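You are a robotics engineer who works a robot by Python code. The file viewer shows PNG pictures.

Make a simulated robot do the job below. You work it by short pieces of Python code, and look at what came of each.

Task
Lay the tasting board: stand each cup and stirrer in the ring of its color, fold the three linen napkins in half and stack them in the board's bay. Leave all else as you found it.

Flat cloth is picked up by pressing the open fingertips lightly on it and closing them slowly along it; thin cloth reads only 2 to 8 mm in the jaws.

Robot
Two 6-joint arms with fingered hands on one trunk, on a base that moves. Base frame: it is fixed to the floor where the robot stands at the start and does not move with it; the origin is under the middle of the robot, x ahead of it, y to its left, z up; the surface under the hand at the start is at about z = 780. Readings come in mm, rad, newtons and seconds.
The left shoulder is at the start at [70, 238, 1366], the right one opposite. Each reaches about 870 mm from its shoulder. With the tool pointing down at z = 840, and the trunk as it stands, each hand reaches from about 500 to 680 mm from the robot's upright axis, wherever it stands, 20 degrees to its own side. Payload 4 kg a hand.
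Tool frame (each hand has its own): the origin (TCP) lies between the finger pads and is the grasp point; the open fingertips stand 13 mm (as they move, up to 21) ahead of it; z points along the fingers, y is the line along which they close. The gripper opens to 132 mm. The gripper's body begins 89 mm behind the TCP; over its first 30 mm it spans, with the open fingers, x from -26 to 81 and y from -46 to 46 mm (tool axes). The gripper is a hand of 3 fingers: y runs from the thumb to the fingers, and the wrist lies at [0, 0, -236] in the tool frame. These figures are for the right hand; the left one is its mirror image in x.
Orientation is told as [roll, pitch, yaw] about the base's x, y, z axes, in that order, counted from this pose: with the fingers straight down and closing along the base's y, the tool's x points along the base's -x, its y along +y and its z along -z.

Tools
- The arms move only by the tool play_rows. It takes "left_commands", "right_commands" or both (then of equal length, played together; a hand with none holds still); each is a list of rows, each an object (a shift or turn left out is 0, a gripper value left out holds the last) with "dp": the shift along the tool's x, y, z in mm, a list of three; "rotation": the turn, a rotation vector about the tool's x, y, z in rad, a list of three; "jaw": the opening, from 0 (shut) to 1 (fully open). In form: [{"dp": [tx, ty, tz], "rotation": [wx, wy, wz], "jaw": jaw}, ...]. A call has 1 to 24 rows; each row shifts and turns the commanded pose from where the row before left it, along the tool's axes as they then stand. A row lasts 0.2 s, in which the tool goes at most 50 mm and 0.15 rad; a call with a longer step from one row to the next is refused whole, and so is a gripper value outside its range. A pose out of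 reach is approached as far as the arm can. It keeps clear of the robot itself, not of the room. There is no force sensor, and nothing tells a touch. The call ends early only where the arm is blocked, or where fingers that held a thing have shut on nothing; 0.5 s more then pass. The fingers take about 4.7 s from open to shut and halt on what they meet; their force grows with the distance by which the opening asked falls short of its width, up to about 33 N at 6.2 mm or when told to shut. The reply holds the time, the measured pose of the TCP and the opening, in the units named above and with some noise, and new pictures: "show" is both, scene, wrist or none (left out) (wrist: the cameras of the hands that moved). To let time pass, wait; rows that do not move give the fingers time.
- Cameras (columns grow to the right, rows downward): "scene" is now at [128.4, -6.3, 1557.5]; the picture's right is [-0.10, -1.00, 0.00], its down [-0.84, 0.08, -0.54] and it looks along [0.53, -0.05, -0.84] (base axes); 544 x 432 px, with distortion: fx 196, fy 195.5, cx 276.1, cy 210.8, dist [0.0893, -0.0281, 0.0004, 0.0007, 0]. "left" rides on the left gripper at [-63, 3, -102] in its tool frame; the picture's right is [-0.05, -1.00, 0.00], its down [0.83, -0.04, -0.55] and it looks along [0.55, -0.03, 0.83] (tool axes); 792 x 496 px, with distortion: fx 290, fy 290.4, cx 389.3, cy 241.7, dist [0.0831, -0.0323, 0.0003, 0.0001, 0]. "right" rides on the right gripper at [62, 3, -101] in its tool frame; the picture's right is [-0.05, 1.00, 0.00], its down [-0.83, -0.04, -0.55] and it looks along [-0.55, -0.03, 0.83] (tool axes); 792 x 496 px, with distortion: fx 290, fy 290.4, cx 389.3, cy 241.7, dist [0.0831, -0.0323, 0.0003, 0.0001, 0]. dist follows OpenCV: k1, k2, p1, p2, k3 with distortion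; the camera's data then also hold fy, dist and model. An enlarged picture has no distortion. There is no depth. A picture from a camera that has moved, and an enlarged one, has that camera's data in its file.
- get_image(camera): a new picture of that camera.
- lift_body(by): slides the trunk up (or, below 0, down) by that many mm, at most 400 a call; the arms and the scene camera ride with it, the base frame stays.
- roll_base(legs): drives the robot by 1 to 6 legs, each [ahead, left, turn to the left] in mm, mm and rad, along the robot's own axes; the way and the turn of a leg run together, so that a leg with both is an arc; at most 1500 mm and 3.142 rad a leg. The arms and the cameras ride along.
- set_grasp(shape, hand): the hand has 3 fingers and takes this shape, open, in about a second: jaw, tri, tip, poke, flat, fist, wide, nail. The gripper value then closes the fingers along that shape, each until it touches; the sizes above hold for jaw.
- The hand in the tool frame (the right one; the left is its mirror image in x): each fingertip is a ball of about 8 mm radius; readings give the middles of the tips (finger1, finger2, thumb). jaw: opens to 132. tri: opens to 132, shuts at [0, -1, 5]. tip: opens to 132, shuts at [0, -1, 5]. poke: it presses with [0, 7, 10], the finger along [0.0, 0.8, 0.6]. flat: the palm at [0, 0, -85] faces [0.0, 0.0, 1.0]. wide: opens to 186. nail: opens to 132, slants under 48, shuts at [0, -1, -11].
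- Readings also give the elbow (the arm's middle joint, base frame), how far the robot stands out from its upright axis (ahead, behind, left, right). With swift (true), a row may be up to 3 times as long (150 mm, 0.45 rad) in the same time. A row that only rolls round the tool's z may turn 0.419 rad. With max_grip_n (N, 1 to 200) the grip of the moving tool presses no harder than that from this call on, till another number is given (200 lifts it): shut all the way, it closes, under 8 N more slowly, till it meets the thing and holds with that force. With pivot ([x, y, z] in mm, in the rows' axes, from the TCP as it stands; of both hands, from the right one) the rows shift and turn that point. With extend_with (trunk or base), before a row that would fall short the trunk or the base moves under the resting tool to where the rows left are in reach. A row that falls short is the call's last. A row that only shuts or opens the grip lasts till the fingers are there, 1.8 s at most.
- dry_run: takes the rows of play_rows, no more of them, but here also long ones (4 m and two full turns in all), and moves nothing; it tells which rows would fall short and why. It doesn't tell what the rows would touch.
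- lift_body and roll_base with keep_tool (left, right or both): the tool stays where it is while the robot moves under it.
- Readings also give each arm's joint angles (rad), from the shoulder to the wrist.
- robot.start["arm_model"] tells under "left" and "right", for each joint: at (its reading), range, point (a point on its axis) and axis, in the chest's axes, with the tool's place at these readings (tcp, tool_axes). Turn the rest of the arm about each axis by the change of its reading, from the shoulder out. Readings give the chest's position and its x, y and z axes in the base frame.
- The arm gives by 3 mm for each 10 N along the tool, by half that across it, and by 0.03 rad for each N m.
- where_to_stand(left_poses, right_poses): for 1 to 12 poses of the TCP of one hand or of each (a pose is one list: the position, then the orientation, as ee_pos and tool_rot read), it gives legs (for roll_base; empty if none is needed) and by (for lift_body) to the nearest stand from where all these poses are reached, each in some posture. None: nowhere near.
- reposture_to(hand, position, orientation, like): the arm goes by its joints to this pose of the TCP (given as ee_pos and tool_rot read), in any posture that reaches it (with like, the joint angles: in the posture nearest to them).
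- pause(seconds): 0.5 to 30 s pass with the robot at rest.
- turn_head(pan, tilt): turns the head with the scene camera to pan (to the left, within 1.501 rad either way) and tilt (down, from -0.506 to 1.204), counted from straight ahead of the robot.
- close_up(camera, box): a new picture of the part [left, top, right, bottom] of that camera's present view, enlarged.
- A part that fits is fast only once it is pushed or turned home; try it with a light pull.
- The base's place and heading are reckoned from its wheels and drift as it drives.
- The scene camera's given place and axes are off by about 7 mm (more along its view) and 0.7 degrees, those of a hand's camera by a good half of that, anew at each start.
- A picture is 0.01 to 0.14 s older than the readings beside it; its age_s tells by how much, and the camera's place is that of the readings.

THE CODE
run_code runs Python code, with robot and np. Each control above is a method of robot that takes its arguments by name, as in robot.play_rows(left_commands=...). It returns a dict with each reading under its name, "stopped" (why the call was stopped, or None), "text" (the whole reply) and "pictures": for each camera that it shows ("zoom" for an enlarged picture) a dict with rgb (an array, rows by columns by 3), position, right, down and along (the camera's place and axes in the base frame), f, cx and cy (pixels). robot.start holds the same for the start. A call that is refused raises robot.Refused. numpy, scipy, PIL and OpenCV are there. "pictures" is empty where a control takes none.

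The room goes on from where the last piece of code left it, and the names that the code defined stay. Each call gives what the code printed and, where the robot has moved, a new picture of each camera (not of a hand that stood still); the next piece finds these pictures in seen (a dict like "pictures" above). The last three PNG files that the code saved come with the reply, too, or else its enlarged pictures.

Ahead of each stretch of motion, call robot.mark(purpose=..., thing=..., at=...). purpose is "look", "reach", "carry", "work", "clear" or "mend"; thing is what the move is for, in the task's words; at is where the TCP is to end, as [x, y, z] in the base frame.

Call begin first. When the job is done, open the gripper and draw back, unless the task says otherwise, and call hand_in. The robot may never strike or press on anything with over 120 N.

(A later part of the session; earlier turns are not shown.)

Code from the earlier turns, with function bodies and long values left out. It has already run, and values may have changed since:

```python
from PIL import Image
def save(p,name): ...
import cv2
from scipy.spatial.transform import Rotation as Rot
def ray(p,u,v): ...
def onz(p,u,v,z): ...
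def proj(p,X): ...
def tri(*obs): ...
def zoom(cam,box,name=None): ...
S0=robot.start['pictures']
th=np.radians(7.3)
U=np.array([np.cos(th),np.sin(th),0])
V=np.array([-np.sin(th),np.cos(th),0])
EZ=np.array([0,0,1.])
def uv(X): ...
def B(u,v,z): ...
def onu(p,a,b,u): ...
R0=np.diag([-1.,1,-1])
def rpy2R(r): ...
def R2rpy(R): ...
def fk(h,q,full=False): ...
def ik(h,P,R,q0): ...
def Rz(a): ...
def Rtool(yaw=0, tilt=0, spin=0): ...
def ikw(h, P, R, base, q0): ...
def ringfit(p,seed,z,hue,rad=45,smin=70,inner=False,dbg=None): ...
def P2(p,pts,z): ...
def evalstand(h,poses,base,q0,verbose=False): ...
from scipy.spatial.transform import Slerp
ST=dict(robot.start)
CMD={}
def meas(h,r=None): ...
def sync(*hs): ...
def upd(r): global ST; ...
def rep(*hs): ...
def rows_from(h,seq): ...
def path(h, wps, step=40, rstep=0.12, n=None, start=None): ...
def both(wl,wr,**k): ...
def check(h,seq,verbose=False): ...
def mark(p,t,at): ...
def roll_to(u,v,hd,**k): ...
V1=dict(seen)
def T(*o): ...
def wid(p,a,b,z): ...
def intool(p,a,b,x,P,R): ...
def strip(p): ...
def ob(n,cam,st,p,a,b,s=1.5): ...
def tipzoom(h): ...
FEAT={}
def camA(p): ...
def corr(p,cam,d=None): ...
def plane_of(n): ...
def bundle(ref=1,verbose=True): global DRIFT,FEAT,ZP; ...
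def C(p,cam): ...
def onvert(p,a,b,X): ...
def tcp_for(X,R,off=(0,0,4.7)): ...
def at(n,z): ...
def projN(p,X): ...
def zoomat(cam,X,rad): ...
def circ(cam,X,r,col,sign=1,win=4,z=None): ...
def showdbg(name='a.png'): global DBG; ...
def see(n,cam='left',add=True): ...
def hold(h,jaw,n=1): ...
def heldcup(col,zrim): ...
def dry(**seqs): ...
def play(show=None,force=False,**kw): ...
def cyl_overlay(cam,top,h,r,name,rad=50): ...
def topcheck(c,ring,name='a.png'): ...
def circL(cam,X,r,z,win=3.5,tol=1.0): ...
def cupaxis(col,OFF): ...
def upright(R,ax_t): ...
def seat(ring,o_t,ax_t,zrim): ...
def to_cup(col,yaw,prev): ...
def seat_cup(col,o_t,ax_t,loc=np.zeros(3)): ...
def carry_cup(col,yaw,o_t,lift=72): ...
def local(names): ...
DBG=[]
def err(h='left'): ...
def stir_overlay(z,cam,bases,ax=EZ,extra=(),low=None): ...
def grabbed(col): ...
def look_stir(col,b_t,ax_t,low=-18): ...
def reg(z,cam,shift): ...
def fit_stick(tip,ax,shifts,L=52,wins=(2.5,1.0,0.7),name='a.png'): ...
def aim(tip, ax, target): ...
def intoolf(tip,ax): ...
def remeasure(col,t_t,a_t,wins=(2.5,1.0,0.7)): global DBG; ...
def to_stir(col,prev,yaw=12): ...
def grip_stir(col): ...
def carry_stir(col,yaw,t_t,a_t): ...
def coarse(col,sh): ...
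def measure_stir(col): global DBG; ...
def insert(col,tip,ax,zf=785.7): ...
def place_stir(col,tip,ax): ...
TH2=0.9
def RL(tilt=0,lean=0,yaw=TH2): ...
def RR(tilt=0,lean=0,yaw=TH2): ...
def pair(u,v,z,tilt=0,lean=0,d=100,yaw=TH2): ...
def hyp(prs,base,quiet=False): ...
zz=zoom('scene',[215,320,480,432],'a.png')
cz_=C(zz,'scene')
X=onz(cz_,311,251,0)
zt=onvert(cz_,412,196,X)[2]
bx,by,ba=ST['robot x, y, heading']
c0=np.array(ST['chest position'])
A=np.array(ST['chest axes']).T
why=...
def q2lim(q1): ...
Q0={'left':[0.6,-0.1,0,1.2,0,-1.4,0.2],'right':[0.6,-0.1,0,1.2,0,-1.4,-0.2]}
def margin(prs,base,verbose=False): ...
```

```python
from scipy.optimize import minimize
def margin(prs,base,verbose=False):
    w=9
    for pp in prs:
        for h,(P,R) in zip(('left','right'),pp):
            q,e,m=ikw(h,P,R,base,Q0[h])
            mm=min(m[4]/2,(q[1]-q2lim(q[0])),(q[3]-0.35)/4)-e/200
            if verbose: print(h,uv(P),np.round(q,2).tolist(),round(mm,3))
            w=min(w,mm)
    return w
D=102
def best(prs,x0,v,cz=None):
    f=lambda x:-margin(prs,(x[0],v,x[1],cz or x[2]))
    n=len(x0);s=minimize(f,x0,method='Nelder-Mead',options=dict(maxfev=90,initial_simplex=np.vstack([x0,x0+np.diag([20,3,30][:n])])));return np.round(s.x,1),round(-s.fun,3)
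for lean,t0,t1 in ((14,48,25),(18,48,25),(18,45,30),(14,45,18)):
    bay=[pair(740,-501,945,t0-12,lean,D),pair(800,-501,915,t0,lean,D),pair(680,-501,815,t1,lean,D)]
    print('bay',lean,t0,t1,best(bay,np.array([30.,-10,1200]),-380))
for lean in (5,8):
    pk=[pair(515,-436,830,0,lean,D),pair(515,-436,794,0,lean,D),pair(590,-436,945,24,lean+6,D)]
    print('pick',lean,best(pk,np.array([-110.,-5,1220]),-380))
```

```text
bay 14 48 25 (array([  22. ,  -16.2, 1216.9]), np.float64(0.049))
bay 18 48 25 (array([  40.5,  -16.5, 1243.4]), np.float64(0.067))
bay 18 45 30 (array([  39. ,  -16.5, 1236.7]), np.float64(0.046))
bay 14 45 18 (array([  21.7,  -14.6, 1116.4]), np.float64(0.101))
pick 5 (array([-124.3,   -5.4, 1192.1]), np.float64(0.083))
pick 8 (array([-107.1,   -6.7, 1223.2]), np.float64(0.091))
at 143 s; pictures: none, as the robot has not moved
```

```python
cz0=ST['chest position'][2]
pk=[pair(515,-436,825,0,6,D),pair(515,-436,794,0,6,D),pair(590,-436,945,26,12,D)]
print(best(pk,np.array([-120.,-6]),-380,cz0))
bay=[pair(740,-501,945,36,15,D),pair(800,-501,915,47,15,D),pair(680,-501,815,24,15,D)]
print(best(bay,np.array([15.,-15]),-380,cz0))
P0,R0_=CMD['left'];h0=R0_[:,2]*[1,1,0];h0/=np.linalg.norm(h0);back=P0-h0*36+EZ*14;end=B(690,-205,925)
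mark('clear','yellow stirrer',end)
play(left=hold('left',27/132))
sq=path('left',[(back,R0_,None,15),(end,Rtool(-25,55),None,28)]);assert check('left',sq);play(left=sq)
mark('reach','teal napkin',B(515,-334,794))
upd(robot.set_grasp(shape='jaw',hand='left'))
ZF=zoom('scene',[230,170,335,225],'a.png')
r=roll_to(-118,-378,-6.5);rep();print(r['text'][-330:])
```

```text
(array([-123.8,   -5.3]), np.float64(0.087))
(array([ 21.9, -15.8]), np.float64(0.066))
left n 7 err 0.0 margin 0.26 maxdq 0.18 elbow z 906 q [0.4, -0.08, 0.0, 1.77, 0.13, -1.23, 1.35]
STOPPED stopped in leg 1: the robot was blocked (the scanner: something stands in the base's way); the commanded pose is now the measured one
left uvz [ 650.3 -234.5  924.6] cmd-meas [0. 0. 0.] rot err 0.000 gap 131.8 q [0.389, -0.084, 0.0, 1.789, 0.127, -1.234, 1.353] tips [[-11.4, 73.4, 4.7], [11.6, 73.7, 4.4], [-0.1, -74.6, 3.1]]
right uvz [ 563.2 -532.9  961. ] cmd-meas [0. 0. 0.] rot err 0.000 gap 131.8 q [0.855, 0.023, 0.0, 1.36, 0.534, -1.943, -2.489] tips [[12.1, 74.1, 4.4], [-11.8, 74.6, 3.9], [-0.1, -74.9, 4.3]]
t 151.2 chest [-15.0, -290.1, 1190.5] base [-21.8, -290.5, -0.037]
 out: [740.0, 270.0, 300.0, 300.0]
chest position: [-15.0, -290.1, 1190.5]
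chest axes: [[0.9991, -0.0425, -0.0032], [0.0425, 0.9991, 0.0001], [0.0032, -0.0002, 1.0]]
head pan, tilt: [0.302, 0.799]
stopped in leg 1: the robot was blocked (the scanner: something stands in the base's way); the commanded pose is now the measured one
at 151 s; pictures: scene, right, left, a.png
```

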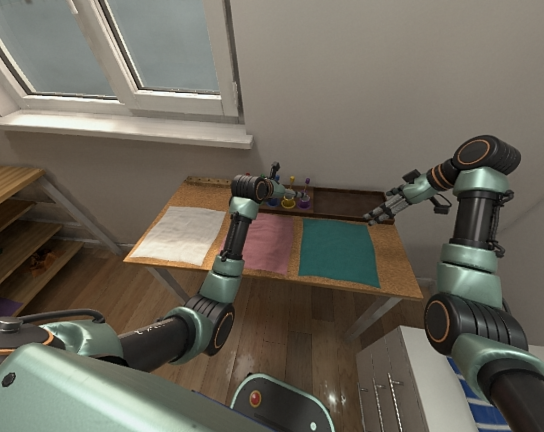

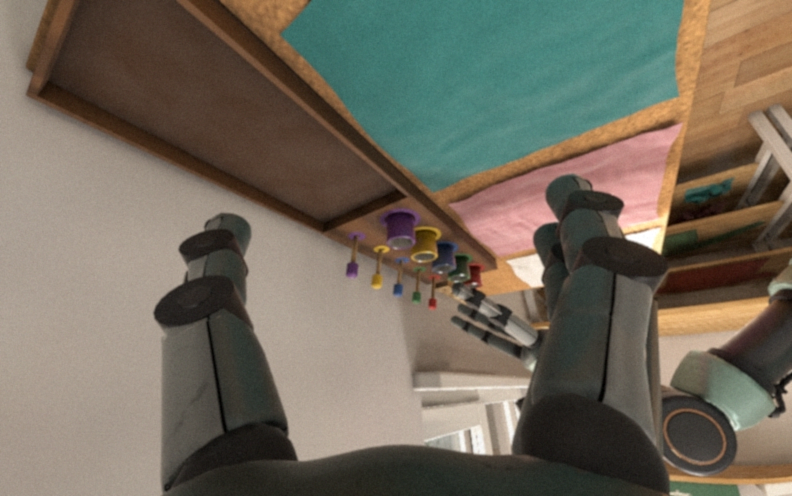

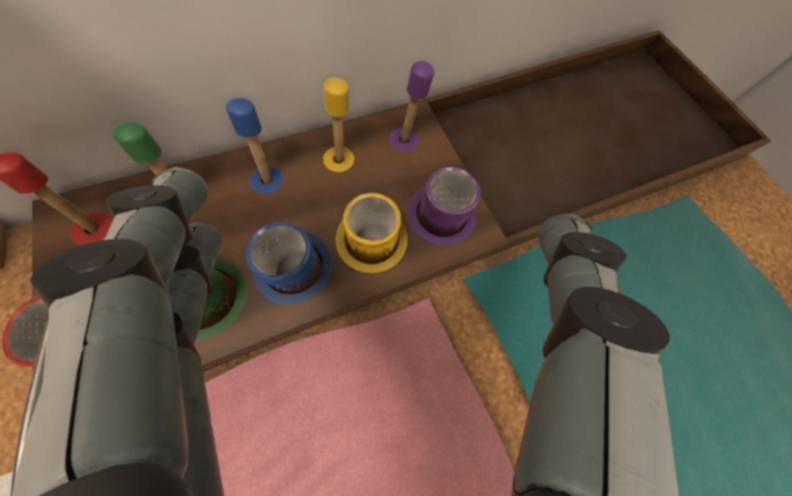

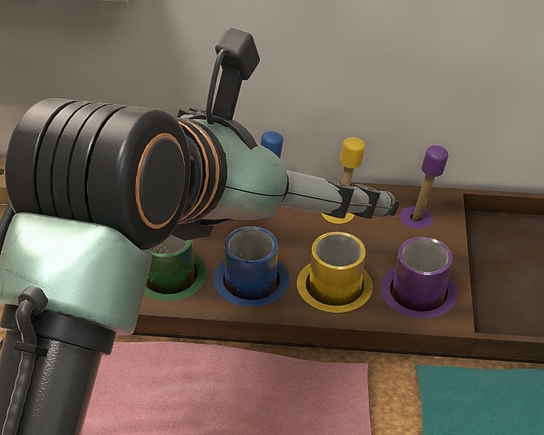

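```python
def projD(p,X):
    X=np.asarray(X,float)-p['position'];c=X@camA(p);x,y=c[...,0]/c[...,2],c[...,1]/c[...,2]
    if 'dist' in p:
        k1,k2,p1,p2,k3=p['dist'];r2=x*x+y*y;s=1+k1*r2+k2*r2*r2;bad=r2>2.9
        x,y=x*s+2*p1*x*y+p2*(r2+2*x*x),y*s+p1*(r2+2*y*y)+2*p2*x*y;x=np.where(bad,1e3,x)
    x=np.where(c[...,2]<=0,1e3,x)
    return np.stack([p['cx']+p['f']*x,p['cy']+p.get('fy',p['f'])*y],-1)
def topview(p,cam,z,u0,u1,v0,v1,res,grid=100):
    pc=C(p,cam);us=np.arange(u1,u0,-res);vs=np.arange(v1,v0,-res);X=us[:,None,None]*U+vs[None,:,None]*V+EZ*z
    q=projD(pc,X).astype('float32');im=cv2.remap(np.asarray(p['rgb']).astype('uint8'),q[...,0],q[...,1],cv2.INTER_LINEAR)
    if grid:
        for u in np.arange(np.ceil(u0/grid)*grid,u1,grid):
            y=int((u1-u)/res);cv2.line(im,(0,y),(12,y),(0,255,255),1);cv2.putText(im,'%d'%u,(14,y+4),0,0.38,(0,255,255),1)
            for v in np.arange(np.ceil(v0/grid)*grid,v1,grid): cv2.circle(im,(int((v1-v)/res),y),1,(0,255,255),-1)
        for v in np.arange(np.ceil(v0/grid)*grid,v1,grid): cv2.putText(im,'%d'%v,(int((v1-v)/res)-12,10),0,0.33,(0,255,255),1)
    return im
a=topview(V1['left'],'left',0,-1200,500,-1200,500,2.5);b=topview(S0['left'],'left',0,-1200,500,-1200,500,2.5)
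Image.fromarray(np.hstack([a,b])).save('a.png')
Image.fromarray(np.asarray(V1['left']['rgb']).astype('uint8')[230:,380:]).resize((1236,798),Image.BICUBIC).save('b.png')
zz=zoom('scene',[215,310,480,432],'c.png')
```

```text
at 151 s; pictures: a.png, b.png, c.png
```

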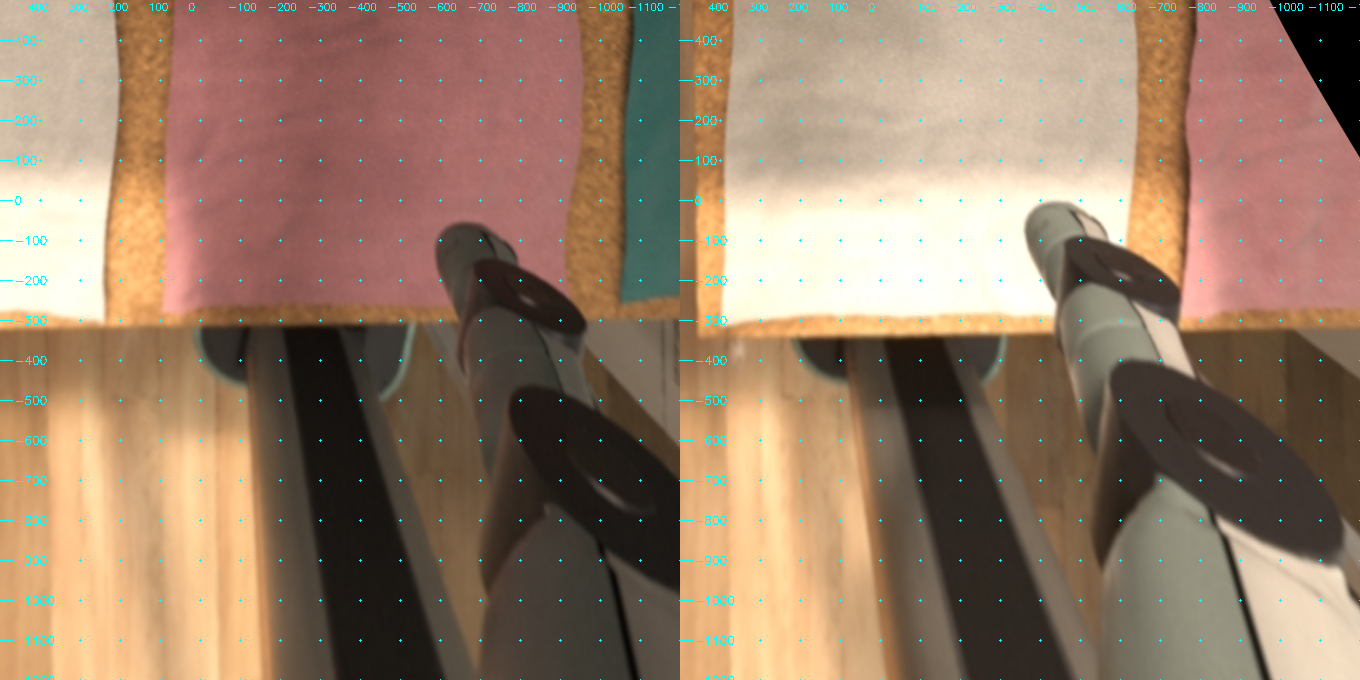

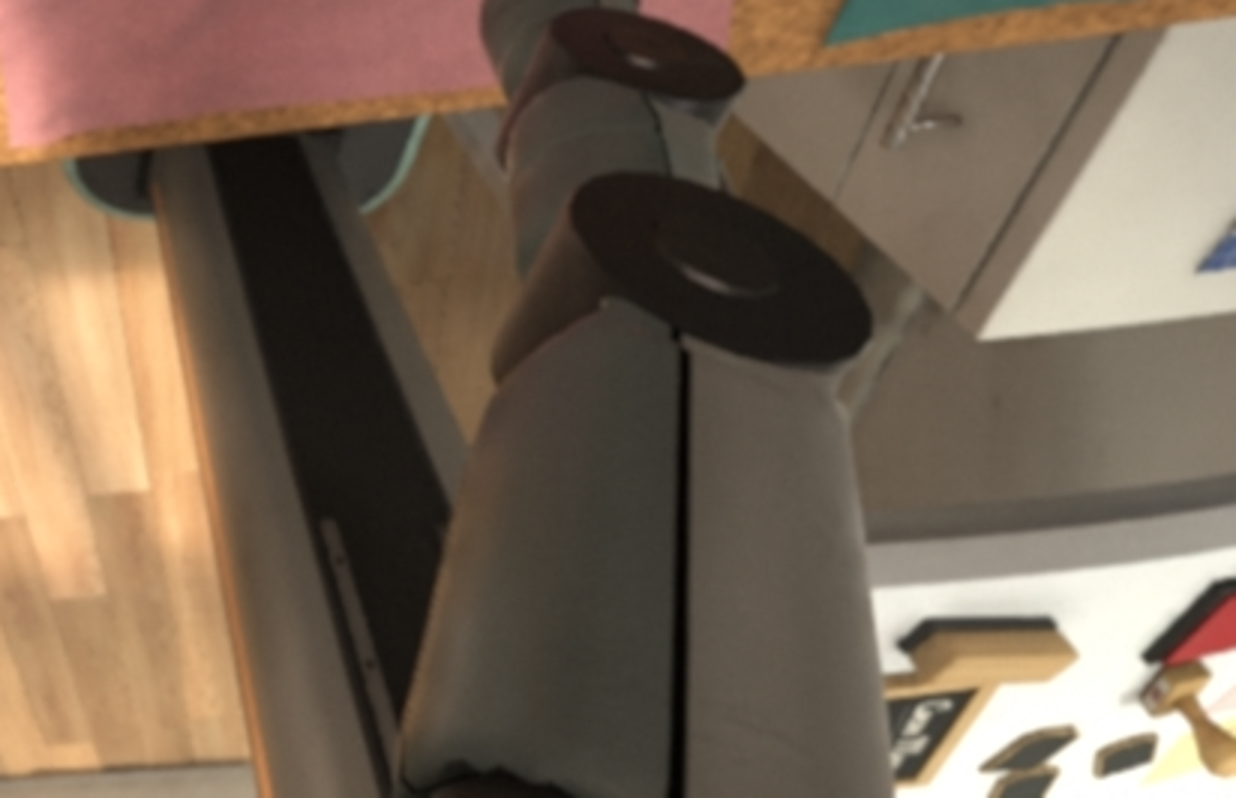

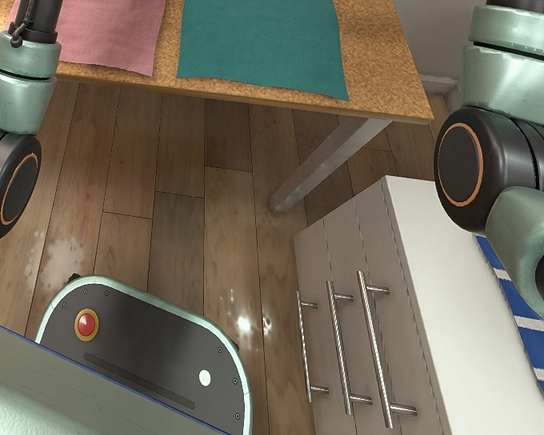

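```python
cV=C(V1['left'],'left')
for z in (700,760,820): print(z,[uv(onz(cV,a,b,z)) for a,b in ((668,412),(791,401),(668,422),(791,414))])
print('leg foot',uv(onz(cV,530,268,0)),uv(onz(cV,548,295,0)))
mark('look','room behind the base',meas('left')[0])
r=upd(robot.turn_head(pan=-1.5,tilt=1.0));SR=r['pictures']['scene']
zb=zoom('scene',[200,80,544,400],'a.png')
```

```text
700 [array([-135.4, -552.6,  700. ]), array([-142.6, -809.3,  700. ]), array([-179.6, -567. ,  700. ]), array([-203.9, -844.5,  700. ])]
760 [array([  -4.8, -466.3,  760. ]), array([ -10.8, -677.6,  760. ]), array([ -41.2, -478.2,  760. ]), array([ -61.2, -706.6,  760. ])]
820 [array([ 125.8, -380. ,  820. ]), array([ 121.1, -546. ,  820. ]), array([  97.2, -389.4,  820. ]), array([  81.4, -568.8,  820. ])]
leg foot [-312.7 -569.4    0. ] [-493.1 -669.4    0. ]
at 153 s; pictures: scene, a.png
```

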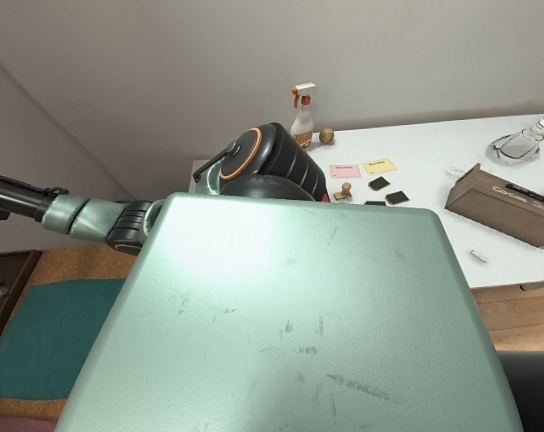

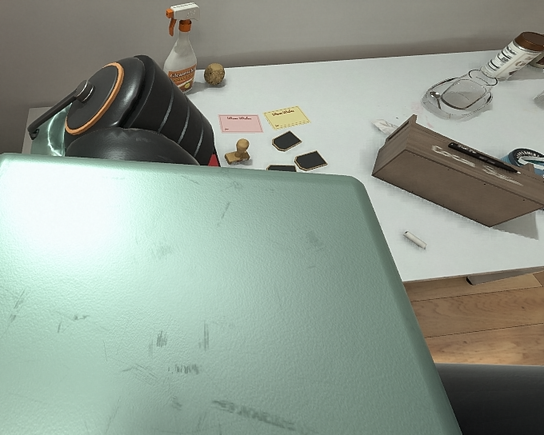

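```python
cb=C(zb,'scene')
def v1(a,b): return (cV,380+a/3,230+b/3)
for la in ((286,141),(310,159),(281,168)):
    for lb in ((1030,750),(1125,755),(1030,785)): print(la,lb,T((cb,*la),v1(*lb)))
for z in (700,740,780,820):
    print(z,'front',uv(onz(cb,403,281,z)),uv(onz(cb,543,266,z)),'back',uv(onz(cb,30,108,z)),uv(onz(cb,500,48,z)),'| V1 edge',uv(onz(*v1(868,548),z)),uv(onz(*v1(1235,520),z)))
```

```text
(286, 141) (1030, 750) (array([-491.1, -841.8,  725. ]), [35.5, 35.5])
(286, 141) (1125, 755) (array([-473.1, -866.7,  738.8]), [2.3, 2.3])
(286, 141) (1030, 785) (array([-467.1, -810.8,  758.5]), [39.8, 39.8])
(310, 159) (1030, 750) (array([-541.4, -827.9,  704.5]), [6.0, 6.0])
(310, 159) (1125, 755) (array([-499.8, -835.7,  734.3]), [38.7, 38.7])
(310, 159) (1030, 785) (array([-517.7, -799.6,  737.5]), [0.7, 0.7])
(281, 168) (1030, 750) (array([-427.7, -768.5,  738.2]), [8.5, 8.5])
(281, 168) (1125, 755) (array([-400.5, -783.1,  759.1]), [21.8, 21.8])
(281, 168) (1030, 785) (array([-410.2, -744.6,  767.4]), [13.8, 13.8])
700 front [-621.8 -467.4  700. ] [-975.8 -471.8  700. ] back [  315.2 -1112.7   700. ] [-1546.3 -1303.7   700. ] | V1 edge [-138.6 -556.3  700. ] [-153.7 -817.1  700. ]
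740 front [-585.2 -461.9  740. ] [-918.2 -466.1  740. ] back [  295.9 -1068.8   740. ] [-1454.7 -1248.4   740. ] | V1 edge [ -51.2 -498.3  740. ] [ -64.5 -728.5  740. ]
780 front [-548.7 -456.5  780. ] [-860.6 -460.4  780. ] back [  276.5 -1024.9   780. ] [-1363.1 -1193.1   780. ] | V1 edge [  36.2 -440.4  780. ] [  24.7 -639.8  780. ]
820 front [-512.2 -451.   820. ] [-803.  -454.7  820. ] back [ 257.2 -981.   820. ] [-1271.4 -1137.8   820. ] | V1 edge [ 123.7 -382.4  820. ] [ 113.9 -551.1  820. ]
at 153 s; pictures: none, as the robot has not moved
```

```python
mark('look','teal napkin',meas('left')[0])
r=upd(robot.turn_head(pan=0.0,tilt=0.75))
def pair2(u,v,z,tilt=0,ll=0,lr=0,d=D,yaw=TH2):
    w=Rz(th+np.radians(yaw))[:,1];c=B(u,v,z);return (c+w*d,RL(tilt,ll,yaw)),(c-w*d,RR(tilt,lr,yaw))
for ll,lr in ((6,6),(9,9),(12,0),(12,4)):
    pk=[pair2(515,-436,825,0,ll,lr),pair2(515,-436,794,0,ll,lr),pair2(580,-436,945,24,ll+6,lr+4)]
    print('pick',ll,lr,best(pk,np.array([-100.,-15]),-258,cz0))
for ll,lr,t0,t1 in ((15,15,47,24),(22,8,47,24),(22,12,47,20),(25,12,45,25)):
    bay=[pair2(740,-501,945,t0-11,ll,lr),pair2(800,-501,915,t0,ll,lr),pair2(680,-501,815,t1,ll,lr)]
    print('bay',ll,lr,t0,t1,best(bay,np.array([40.,-22]),-290,cz0))
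```

```text
pick 6 6 (array([-80. , -19.2]), np.float64(0.026))
pick 9 9 (array([-80. , -18.4]), np.float64(0.035))
pick 12 0 (array([-85. , -17.5]), np.float64(0.05))
pick 12 4 (array([-83.5, -17.6]), np.float64(0.048))
bay 15 15 47 24 (array([ 80.8, -28.8]), np.float64(0.017))
bay 22 8 47 24 (array([ 53.8, -24.1]), np.float64(0.041))
bay 22 12 47 20 (array([ 69.4, -25.2]), np.float64(0.063))
bay 25 12 45 25 (array([ 68.5, -24.6]), np.float64(0.052))
at 155 s; pictures: scene
```

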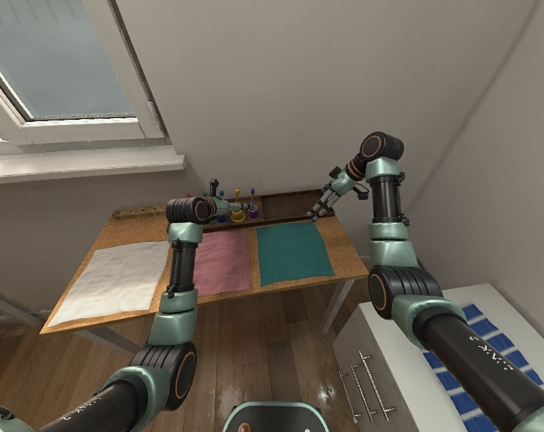

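```python
for ll,lr in ((7,3),(9,3)):
    pk=[pair2(515,-436,820,0,ll,lr),pair2(515,-436,794,0,ll,lr),pair2(575,-436,945,22,ll+7,lr+4)]
    for cz in (1150,1190,1230): print('pick',ll,lr,cz,best(pk,np.array([-85.,-17]),-262,cz))
for ll,lr,t0,t1 in ((18,10,47,20),(20,12,47,22)):
    bay=[pair2(740,-501,945,t0-11,ll,lr),pair2(800,-501,915,t0,ll,lr),pair2(680,-501,815,t1,ll,lr)]
    for cz in (1150,1190): print('bay',ll,lr,t0,t1,cz,best(bay,np.array([55.,-22]),-315,cz))
margin(pk,(-85,-262,-17.5,cz0),True);margin(bay,(55,-315,-22,cz0),True)
```

```text
pick 7 3 1150 (array([-107.7,  -14.9]), np.float64(0.037))
pick 7 3 1190 (array([-83. , -18.4]), np.float64(0.037))
pick 7 3 1230 (array([-65.1, -20.3]), np.float64(0.027))
pick 9 3 1150 (array([-108.4,  -14.5]), np.float64(0.042))
pick 9 3 1190 (array([-83.6, -18. ]), np.float64(0.043))
pick 9 3 1230 (array([-65.5, -19.8]), np.float64(0.034))
bay 18 10 47 20 1150 (array([ 41.1, -21.4]), np.float64(0.07))
bay 18 10 47 20 1190 (array([ 47.3, -22. ]), np.float64(0.059))
bay 20 12 47 22 1150 (array([ 45.4, -21.8]), np.float64(0.069))
bay 20 12 47 22 1190 (array([ 51.3, -22.3]), np.float64(0.06))
left [ 513.4 -334.   820. ] [0.63, -0.22, 0.0, 1.33, -0.03, -1.91, 0.43] 0.038
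right [ 516.6 -538.   820. ] [1.02, -0.25, 0.0, 0.63, -0.08, -1.68, -0.12] 0.071
left [ 513.4 -334.   794. ] [0.61, -0.21, 0.0, 1.29, -0.03, -1.84, 0.43] 0.038
right [ 516.6 -538.   794. ] [1.03, -0.24, 0.0, 0.53, -0.07, -1.59, -0.11] 0.046
left [ 573.4 -334.   945. ] [0.69, -0.22, 0.0, 1.6, -0.06, -1.84, 0.34] 0.054
right [ 576.6 -538.   945. ] [0.99, -0.24, 0.0, 1.03, 0.05, -1.68, -0.15] 0.099
left [ 738.4 -399.   945. ] [0.54, -0.12, 0.0, 1.77, -0.02, -1.61, 0.3] 0.106
right [ 741.6 -603.   945. ] [0.95, -0.26, 0.0, 1.0, 0.2, -1.41, -0.27] 0.072
left [ 798.4 -399.   915. ] [0.52, -0.07, 0.0, 1.6, -0.02, -1.24, 0.25] 0.148
right [ 801.6 -603.   915. ] [1.04, -0.24, 0.0, 0.66, 0.32, -0.98, -0.41] 0.077
left [ 678.4 -399.   815. ] [0.35, -0.13, 0.0, 1.7, 0.05, -1.57, 0.36] 0.044
right [ 681.6 -603.   815. ] [0.81, -0.24, 0.0, 0.93, 0.13, -1.44, -0.29] 0.059
at 155 s; pictures: none, as the robot has not moved
```

```python
mark('reach','teal napkin',B(515,-334,794))
r=roll_to(-83,-262,-18);rep();print(uv(np.r_[ST['robot x, y, heading'][:2],0]),np.degrees(ST['robot x, y, heading'][2]-th))
def check(h,seq,verbose=False):
    q=np.array(ST[h+'_joint angles'],float);c=np.array(ST['chest position']);A=np.array(ST['chest axes']).T
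    worst=9;emax=0;dq=0;body=9
    for p,r,j in seq:
        q2,e,m=ik(h,A.T@(p-c),A.T@r,q);dq=max(dq,np.abs(q2-q).max());q=q2;worst=min(worst,m.min());emax=max(emax,e);body=min(body,q[1]-q2lim(q[0]))
        if verbose: print(uv(p),np.round(q,2).tolist(),round(e,1))
    print(h,'n',len(seq),'err %.1f margin %.2f body %.3f maxdq %.2f'%(emax,worst,body,dq),'q',np.round(q,2).tolist())
    return emax<1 and worst>0
GO=44/132
(Pl,Rl),(Pr,Rr)=pair2(515,-436,818,0,8,3)
sq=both([(B(570,-322,880),Slerp([0,1],Rot.from_matrix([CMD['left'][1],Rl]))(0.6).as_matrix(),GO),(Pl,Rl,GO)],[(B(520,-580,885),Slerp([0,1],Rot.from_matrix([CMD['right'][1],Rr]))(0.7).as_matrix(),GO),(Pr,Rr,GO)],rstep=0.135)
check('left',sq['left']);check('right',sq['right'],True);print(dry(**sq))
```

```text
left uvz [ 625.9 -317.3  924.3] cmd-meas [0. 0. 0.] rot err 0.000 gap 131.8 q [0.389, -0.084, 0.0, 1.789, 0.127, -1.234, 1.353] tips [[-11.4, 73.4, 4.7], [11.6, 73.7, 4.4], [-0.1, -74.6, 3.1]]
right uvz [ 495.1 -599.2  960.6] cmd-meas [0. 0. 0.] rot err 0.000 gap 131.8 q [0.855, 0.023, 0.0, 1.358, 0.532, -1.943, -2.489] tips [[12.1, 74.1, 4.4], [-11.8, 74.6, 3.9], [-0.1, -74.9, 4.3]]
t 157.0 chest [-41.9, -270.3, 1190.5] base [-47.7, -269.9, -0.192]
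[ -81.6 -261.7    0. ] -18.300789666511807
left n 19 err 0.0 margin 0.08 body 0.035 maxdq 0.06 q [0.61, -0.21, 0.0, 1.37, -0.05, -1.93, 0.44]
[ 497.3 -599.1  959.5] [0.86, 0.01, 0.0, 1.34, 0.5, -1.92, -2.42] 0.0
[ 500.8 -598.8  957. ] [0.85, -0.01, 0.0, 1.35, 0.45, -1.91, -2.3] 0.0
[ 504.  -598.3  953.5] [0.85, -0.03, 0.0, 1.35, 0.4, -1.9, -2.18] 0.0
[ 506.9 -597.5  949.2] [0.85, -0.05, 0.0, 1.35, 0.34, -1.89, -2.06] 0.0
[ 509.5 -596.4  944.2] [0.84, -0.07, 0.0, 1.35, 0.28, -1.88, -1.94] 0.0
[ 511.9 -595.1  938.6] [0.84, -0.09, 0.0, 1.33, 0.23, -1.88, -1.82] 0.0
[ 514.  -593.6  932.3] [0.84, -0.11, 0.0, 1.32, 0.17, -1.87, -1.7] 0.0
[ 515.8 -591.9  925.5] [0.85, -0.14, 0.0, 1.29, 0.12, -1.86, -1.57] 0.0
[ 517.2 -590.   918.2] [0.85, -0.15, 0.0, 1.26, 0.07, -1.85, -1.45] 0.0
[ 518.4 -587.8  910.6] [0.86, -0.17, 0.0, 1.23, 0.03, -1.84, -1.32] 0.0
[ 519.3 -585.5  902.7] [0.87, -0.19, 0.0, 1.19, -0.01, -1.83, -1.19] 0.0
[ 519.8 -583.   894.5] [0.88, -0.2, 0.0, 1.14, -0.04, -1.82, -1.06] 0.0
[ 520.  -580.4  886.2] [0.89, -0.21, 0.0, 1.09, -0.06, -1.81, -0.93] 0.0
[ 519.9 -576.6  877. ] [0.91, -0.22, 0.0, 1.03, -0.08, -1.8, -0.79] 0.0
[ 519.7 -570.5  866.1] [0.93, -0.23, 0.0, 0.97, -0.09, -1.79, -0.65] 0.0
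[ 519.2 -562.5  853.8] [0.94, -0.24, 0.0, 0.89, -0.1, -1.77, -0.5] 0.0
[ 518.4 -553.4  840.4] [0.96, -0.25, 0.0, 0.81, -0.1, -1.74, -0.36] 0.0
[ 517.4 -543.8  826.5] [0.99, -0.26, 0.0, 0.71, -0.1, -1.71, -0.21] 0.0
[ 516.6 -538.   818. ] [1.01, -0.26, 0.0, 0.65, -0.09, -1.68, -0.12] 0.0
right n 19 err 0.0 margin 0.08 body 0.076 maxdq 0.15 q [1.01, -0.26, 0.0, 0.65, -0.09, -1.68, -0.12]
True
at 157 s; pictures: scene, right, left
```

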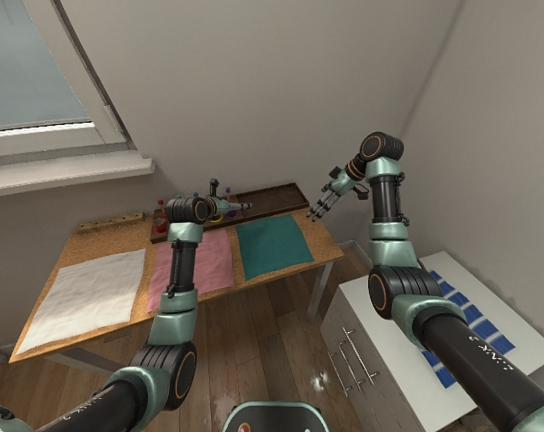

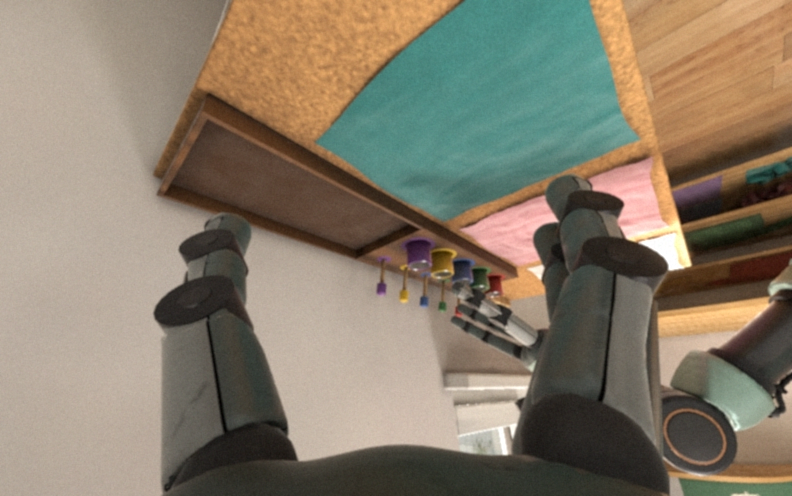

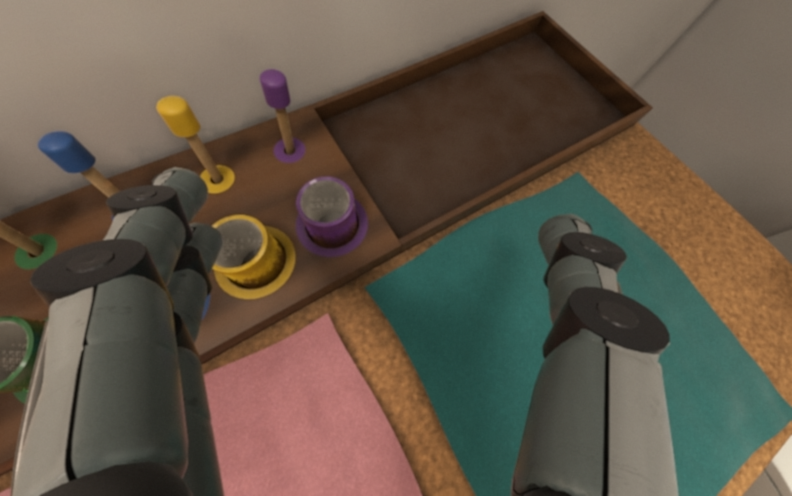

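```python
def drift(cam='left',names=('hP','hY','hB','hG','hR')):
    global DBG
    for n in names:
        try:
            c,r,k,z,px=circ(cam,FEAT[n],14,n[1],-1,win=6);print(n,uv(c-FEAT[n]),round(r,2),k)
        except Exception as e: pass
    DBG=[]
drift()
VT=dict(seen)
zs=zoom('scene',[215,175,335,290])
ims=[topview(p,c,782.3,360,700,-600,-270,0.75,50) for p,c in ((seen['left'],'left'),(seen['right'],'right'),(zs,'scene'))]
Image.fromarray(np.hstack(ims)).save('a.png')
cl,cr=C(seen['left'],'left'),C(seen['right'],'right')
print('L',np.array(P2(cl,[(366,288),(578,173)],782.3)),'R',np.array(P2(cr,[(445,222),(317,142),(639,140)],782.3)))
print('bay L',np.array(P2(cl,[(398,240),(650,106),(544,13),(313,105)],804.4)))
```

```text
hP [ 0.5 -0.2  0. ] 14.02 81
hY [ 0.3 -0.   0. ] 14.05 62
hB [ 3.  27.7  0. ] 14.77 16
hG [0.2 0.  0. ] 13.98 71
hR [0.2 0.2 0. ] 14.1 18
L [[ 638.7 -314.6  782.3]
 [ 638.7 -560.3  782.3]] R [[ 638.4 -313.6  782.3]
 [ 637.2 -561.9  782.3]
 [ 390.  -310.9  782.3]]
bay L [[ 656.8 -355.4  804.4]
 [ 660.  -658.6  804.4]
 [ 824.1 -655.9  804.4]
 [ 821.4 -354.4  804.4]]
at 157 s; pictures: a.png
```

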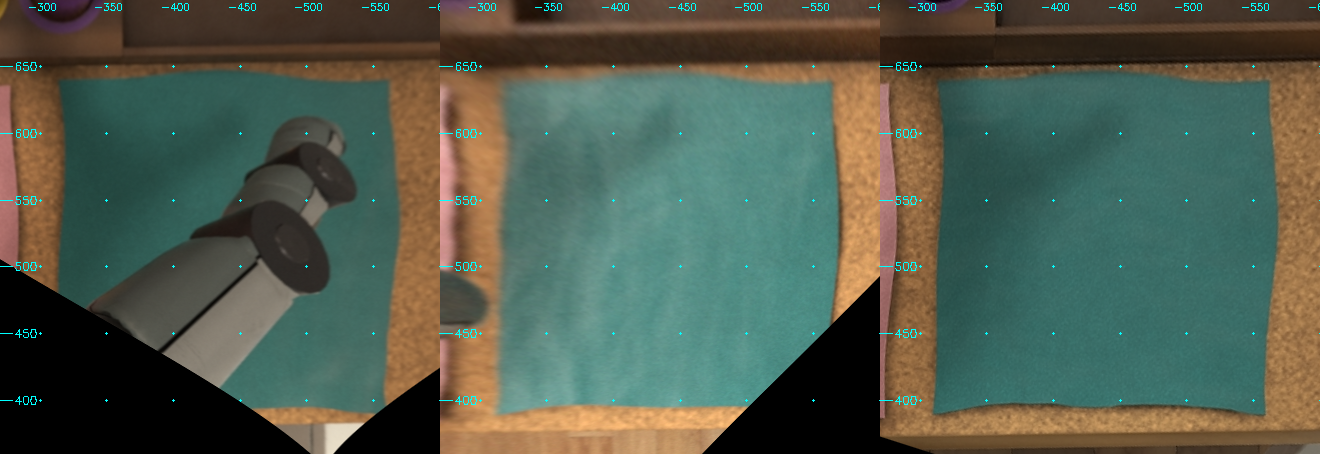

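```python
NU,NV=517.5,-440.5
(Pl,Rl),(Pr,Rr)=pair2(NU,NV,812,2,8,3,yaw=0)
sq=both([(B(570,-324,880),Slerp([0,1],Rot.from_matrix([CMD['left'][1],Rl]))(0.65).as_matrix(),GO),(Pl,Rl,GO)],[(B(520,-580,885),Slerp([0,1],Rot.from_matrix([CMD['right'][1],Rr]))(0.75).as_matrix(),GO),(Pr,Rr,GO)],rstep=0.125)
check('left',sq['left']);check('right',sq['right'])
mark('reach','teal napkin',B(NU,NV+D,794))
play(**sq);rep()
```

```text
left n 21 err 0.0 margin 0.12 body 0.019 maxdq 0.05 q [0.6, -0.23, 0.0, 1.36, -0.08, -1.88, 0.41]
right n 21 err 0.0 margin 0.08 body 0.075 maxdq 0.13 q [0.96, -0.25, 0.0, 0.72, -0.09, -1.67, -0.12]
left uvz [ 517.2 -338.4  812. ] cmd-meas [ 0.3 -0.1  0. ] rot err 0.007 gap 43.5 q [0.593, -0.236, 0.0, 1.384, -0.093, -1.894, 0.403] tips [[-12.5, 29.1, 5.6], [11.6, 29.3, 5.3], [0.6, -31.0, 4.3]]
right uvz [ 517.5 -542.3  812.4] cmd-meas [ 0.  -0.2 -0.4] rot err 0.003 gap 44.2 q [0.935, -0.258, 0.0, 0.778, -0.096, -1.693, -0.127] tips [[12.4, 30.3, 5.2], [-12.6, 29.8, 4.8], [-0.1, -30.8, 4.4]]
t 161.7 chest [-41.9, -269.8, 1190.5] base [-47.7, -269.8, -0.192]
at 162 s; pictures: scene, right, left
```

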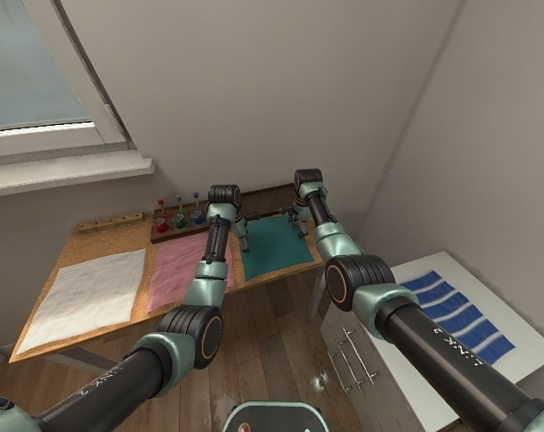

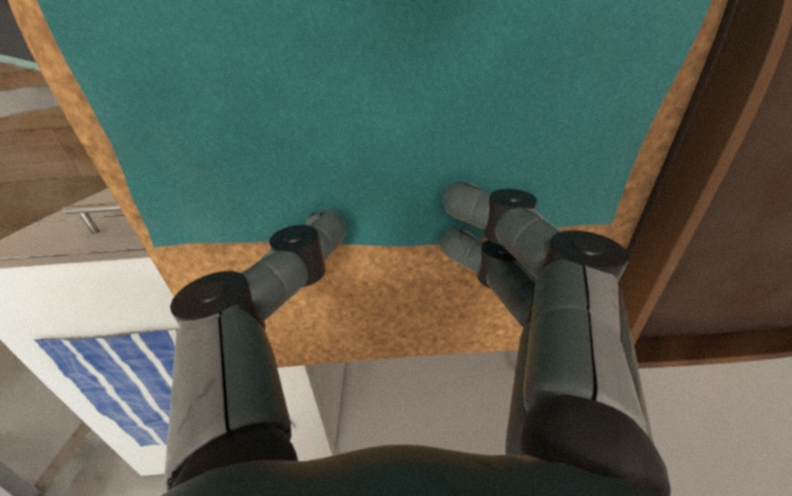

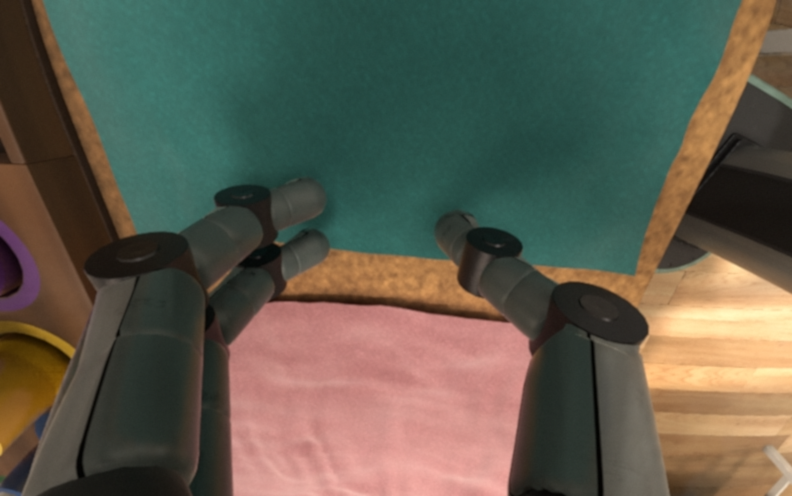

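```python
E0={h:err(h) for h in CMD}
def shift(dz,jaw=None): return {h:[(CMD[h][0]+EZ*d,CMD[h][1],jaw) for d in dz] for h in ('left','right')}
play(**shift([-7,-13,-17,-18.5]));rep()
zs=zoom('scene',[225,200,330,280],'a.png')
```

```text
left uvz [ 517.2 -338.1  795.4] cmd-meas [ 0.3 -0.4 -1.9] rot err 0.005 gap 43.5 q [0.579, -0.227, 0.0, 1.353, -0.084, -1.85, 0.403] tips [[-12.5, 29.1, 5.6], [11.6, 29.3, 5.3], [0.6, -31.0, 4.3]]
right uvz [ 517.4 -541.9  794.9] cmd-meas [ 0.1 -0.6 -1.4] rot err 0.002 gap 44.2 q [0.937, -0.253, 0.0, 0.717, -0.093, -1.637, -0.126] tips [[12.4, 30.3, 5.2], [-12.6, 29.8, 4.8], [-0.1, -30.8, 4.4]]
t 163.0 chest [-42.7, -269.9, 1190.6] base [-47.7, -269.8, -0.192]
at 163 s; pictures: scene, right, left, a.png
```

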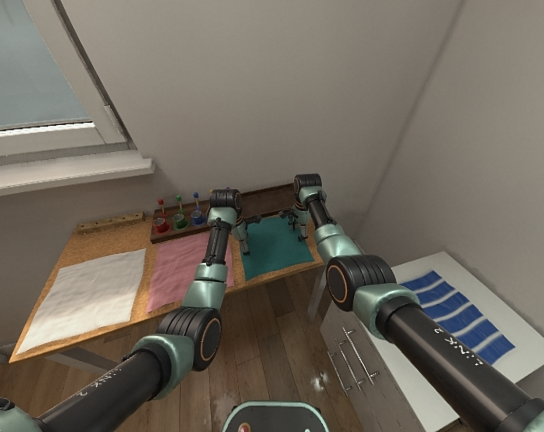

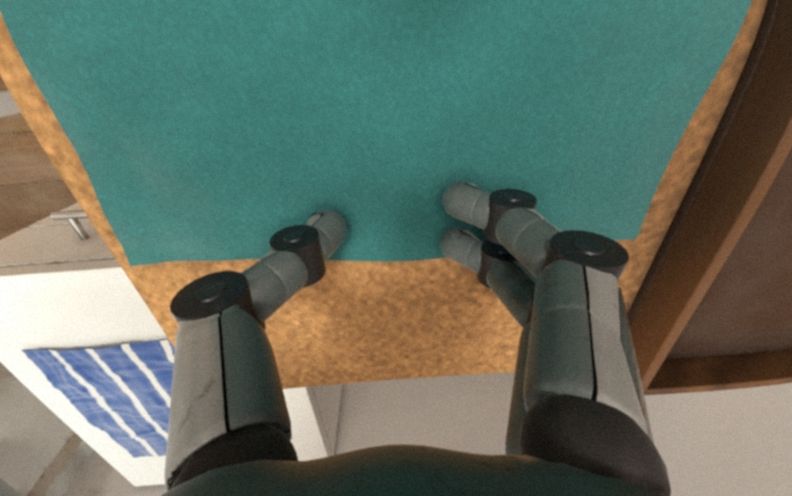

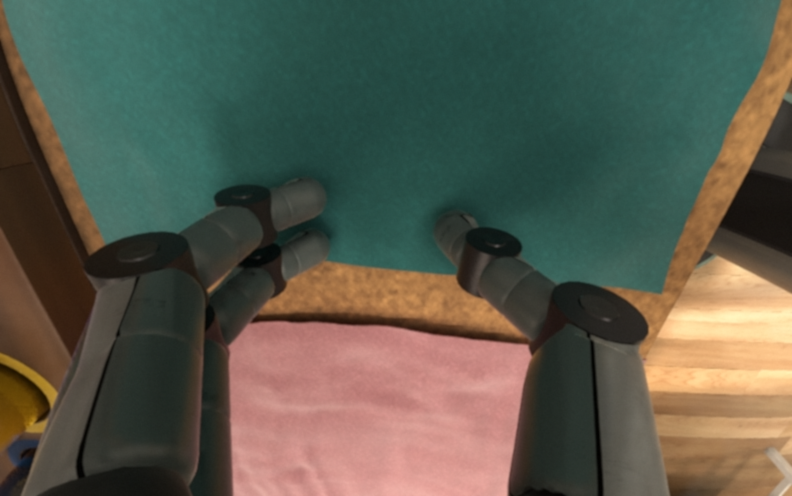

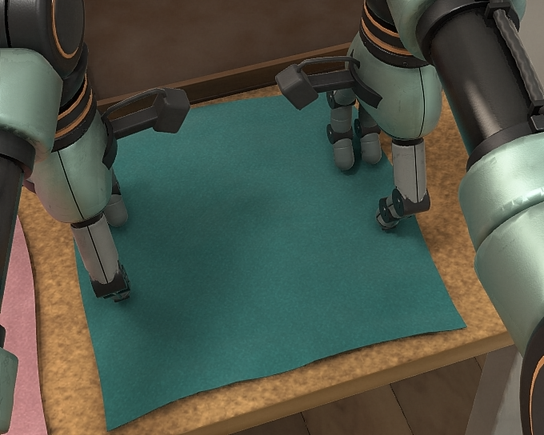

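```python
def pinch(extra=1.0):
    sq={}
    for h in ('left','right'):
        P,R=CMD[h];P=P-EZ*extra
        sq[h]=[(P,R,g/132) for g in (44,40,36,32,28,24,20,16)]+[(P,R,0.0)]
    play(**sq,max_grip_n=25);rep()
mark('work','teal napkin',CMD['left'][0])
pinch()
zs=zoom('scene',[225,200,330,280],'a.png')
```

```text
STOPPED stopped in row 5 (right hand): the held thing left the tool; the commanded pose is now the measured one
time: 166.6
left_ee_pos: [556.6, -268.9, 796.0]
left_tool_rot: [0.035, -0.136, -1.452]
left_finger_gap: 29.4
left_shape: jaw
left_fingertips: [[-12.2, 21.0, 4.3], [12.0, 24.0, 5.8], [-0.2, -23.9, 4.0]]
left_joint angles: [0.579, -0.227, 0.0, 1.354, -0.086, -1.852, 0.403]
left_elbow: [247.0, -158.0, 946.0]
right_ee_pos: [584.1, -471.9, 795.1]
right_tool_rot: [0.038, 0.054, -1.442]
right_finger_gap: 29.4
right_shape: jaw
right_fingertips: [[11.9, 21.9, 4.2], [-11.5, 24.9, 6.6], [-0.5, -24.3, 4.1]]
right_joint angles: [0.942, -0.251, 0.0, 0.709, -0.091, -1.632, -0.126]
right_elbow: [256.0, -489.0
Traceback (most recent call last):
  File "code78", line 8, in <module>
    pinch()
    ~~~~~^^
  File "code78", line 6, in pinch
    play(**sq,max_grip_n=25);rep()
    ~~~~^^^^^^^^^^^^^^^^^^^^
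  File "code29", line 13, in play
    r=_play(show=show,**kw)
  File "code11", line 70, in play
    print(r['text'][:600]); sync(*seqs); raise RuntimeError('stopped')
                                         ^^^^^^^^^^^^^^^^^^^^^^^^^^^^^
RuntimeError: stopped
at 167 s; pictures: scene, right, left
```

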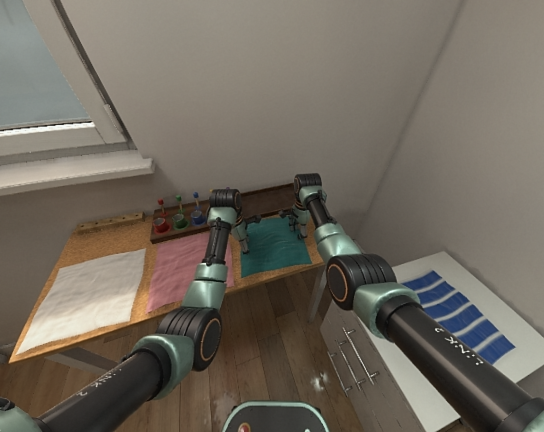

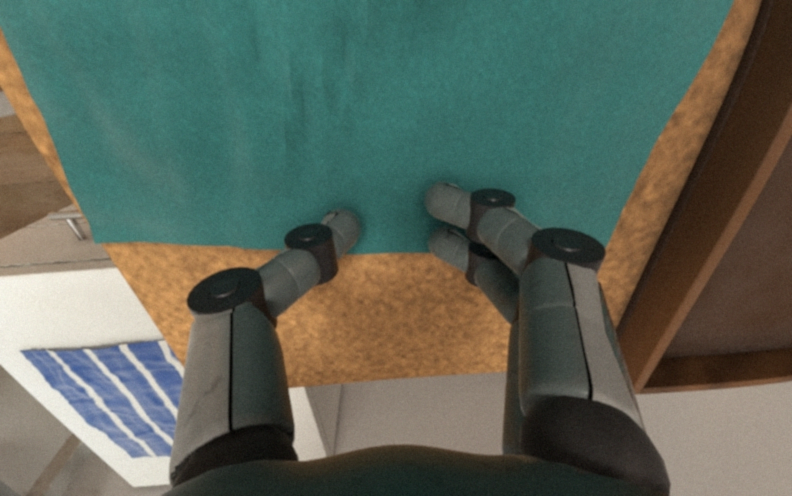

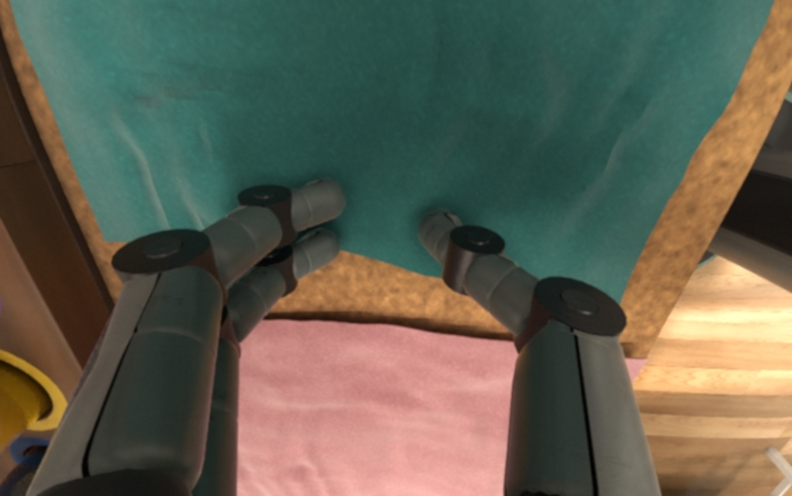

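```python
rep();print(ST['text'][-500:])
zs=zoom('scene',[225,200,330,290],'a.png')
ims=[topview(p,c,782.3,350,700,-600,-270,0.75,50) for p,c in ((seen['left'],'left'),(seen['right'],'right'),(zs,'scene'))]
Image.fromarray(np.hstack(ims)).save('b.png')
a=zoom('left',[270,150,510,300]);b=zoom('right',[280,150,520,300])
im=np.hstack([np.asarray(z['rgb']).astype(float) for z in (a,b)]);Image.fromarray((255*(im/255)**0.7).astype('uint8')).save('c.png')
```

```text
left uvz [ 517.9 -337.4  796. ] cmd-meas [0. 0. 0.] rot err 0.000 gap 29.4 q [0.579, -0.227, 0.0, 1.354, -0.086, -1.852, 0.403] tips [[-12.2, 21.0, 4.3], [12.0, 24.0, 5.8], [-0.2, -23.9, 4.0]]
right uvz [ 519.4 -542.3  795.1] cmd-meas [0. 0. 0.] rot err 0.000 gap 29.4 q [0.942, -0.251, 0.0, 0.709, -0.091, -1.632, -0.126] tips [[11.9, 21.9, 4.2], [-11.5, 24.9, 6.6], [-0.5, -24.3, 4.1]]
t 166.6 chest [-42.1, -269.8, 1190.5] base [-47.7, -269.8, -0.192]
out the tool's z of: [3.316, -2.618]
right joints allow a turn about the tool's z of: [3.142, -2.793]
trunk travel left (down, up): [-637.0, 303.0]
robot x, y, heading: [-47.7, -269.8, -0.192]
stands out: [720.0, 260.0, 300.0, 300.0]
chest position: [-42.1, -269.8, 1190.5]
chest axes: [[0.9814, -0.1918, -0.0032], [0.1918, 0.9814, -0.0002], [0.0032, -0.0004, 1.0]]
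head pan, tilt: [-0.002, 0.75]
stopped in row 5 (right hand): the held thing left the tool; the commanded pose is now the measured one
at 167 s; pictures: a.png, b.png, c.png
```

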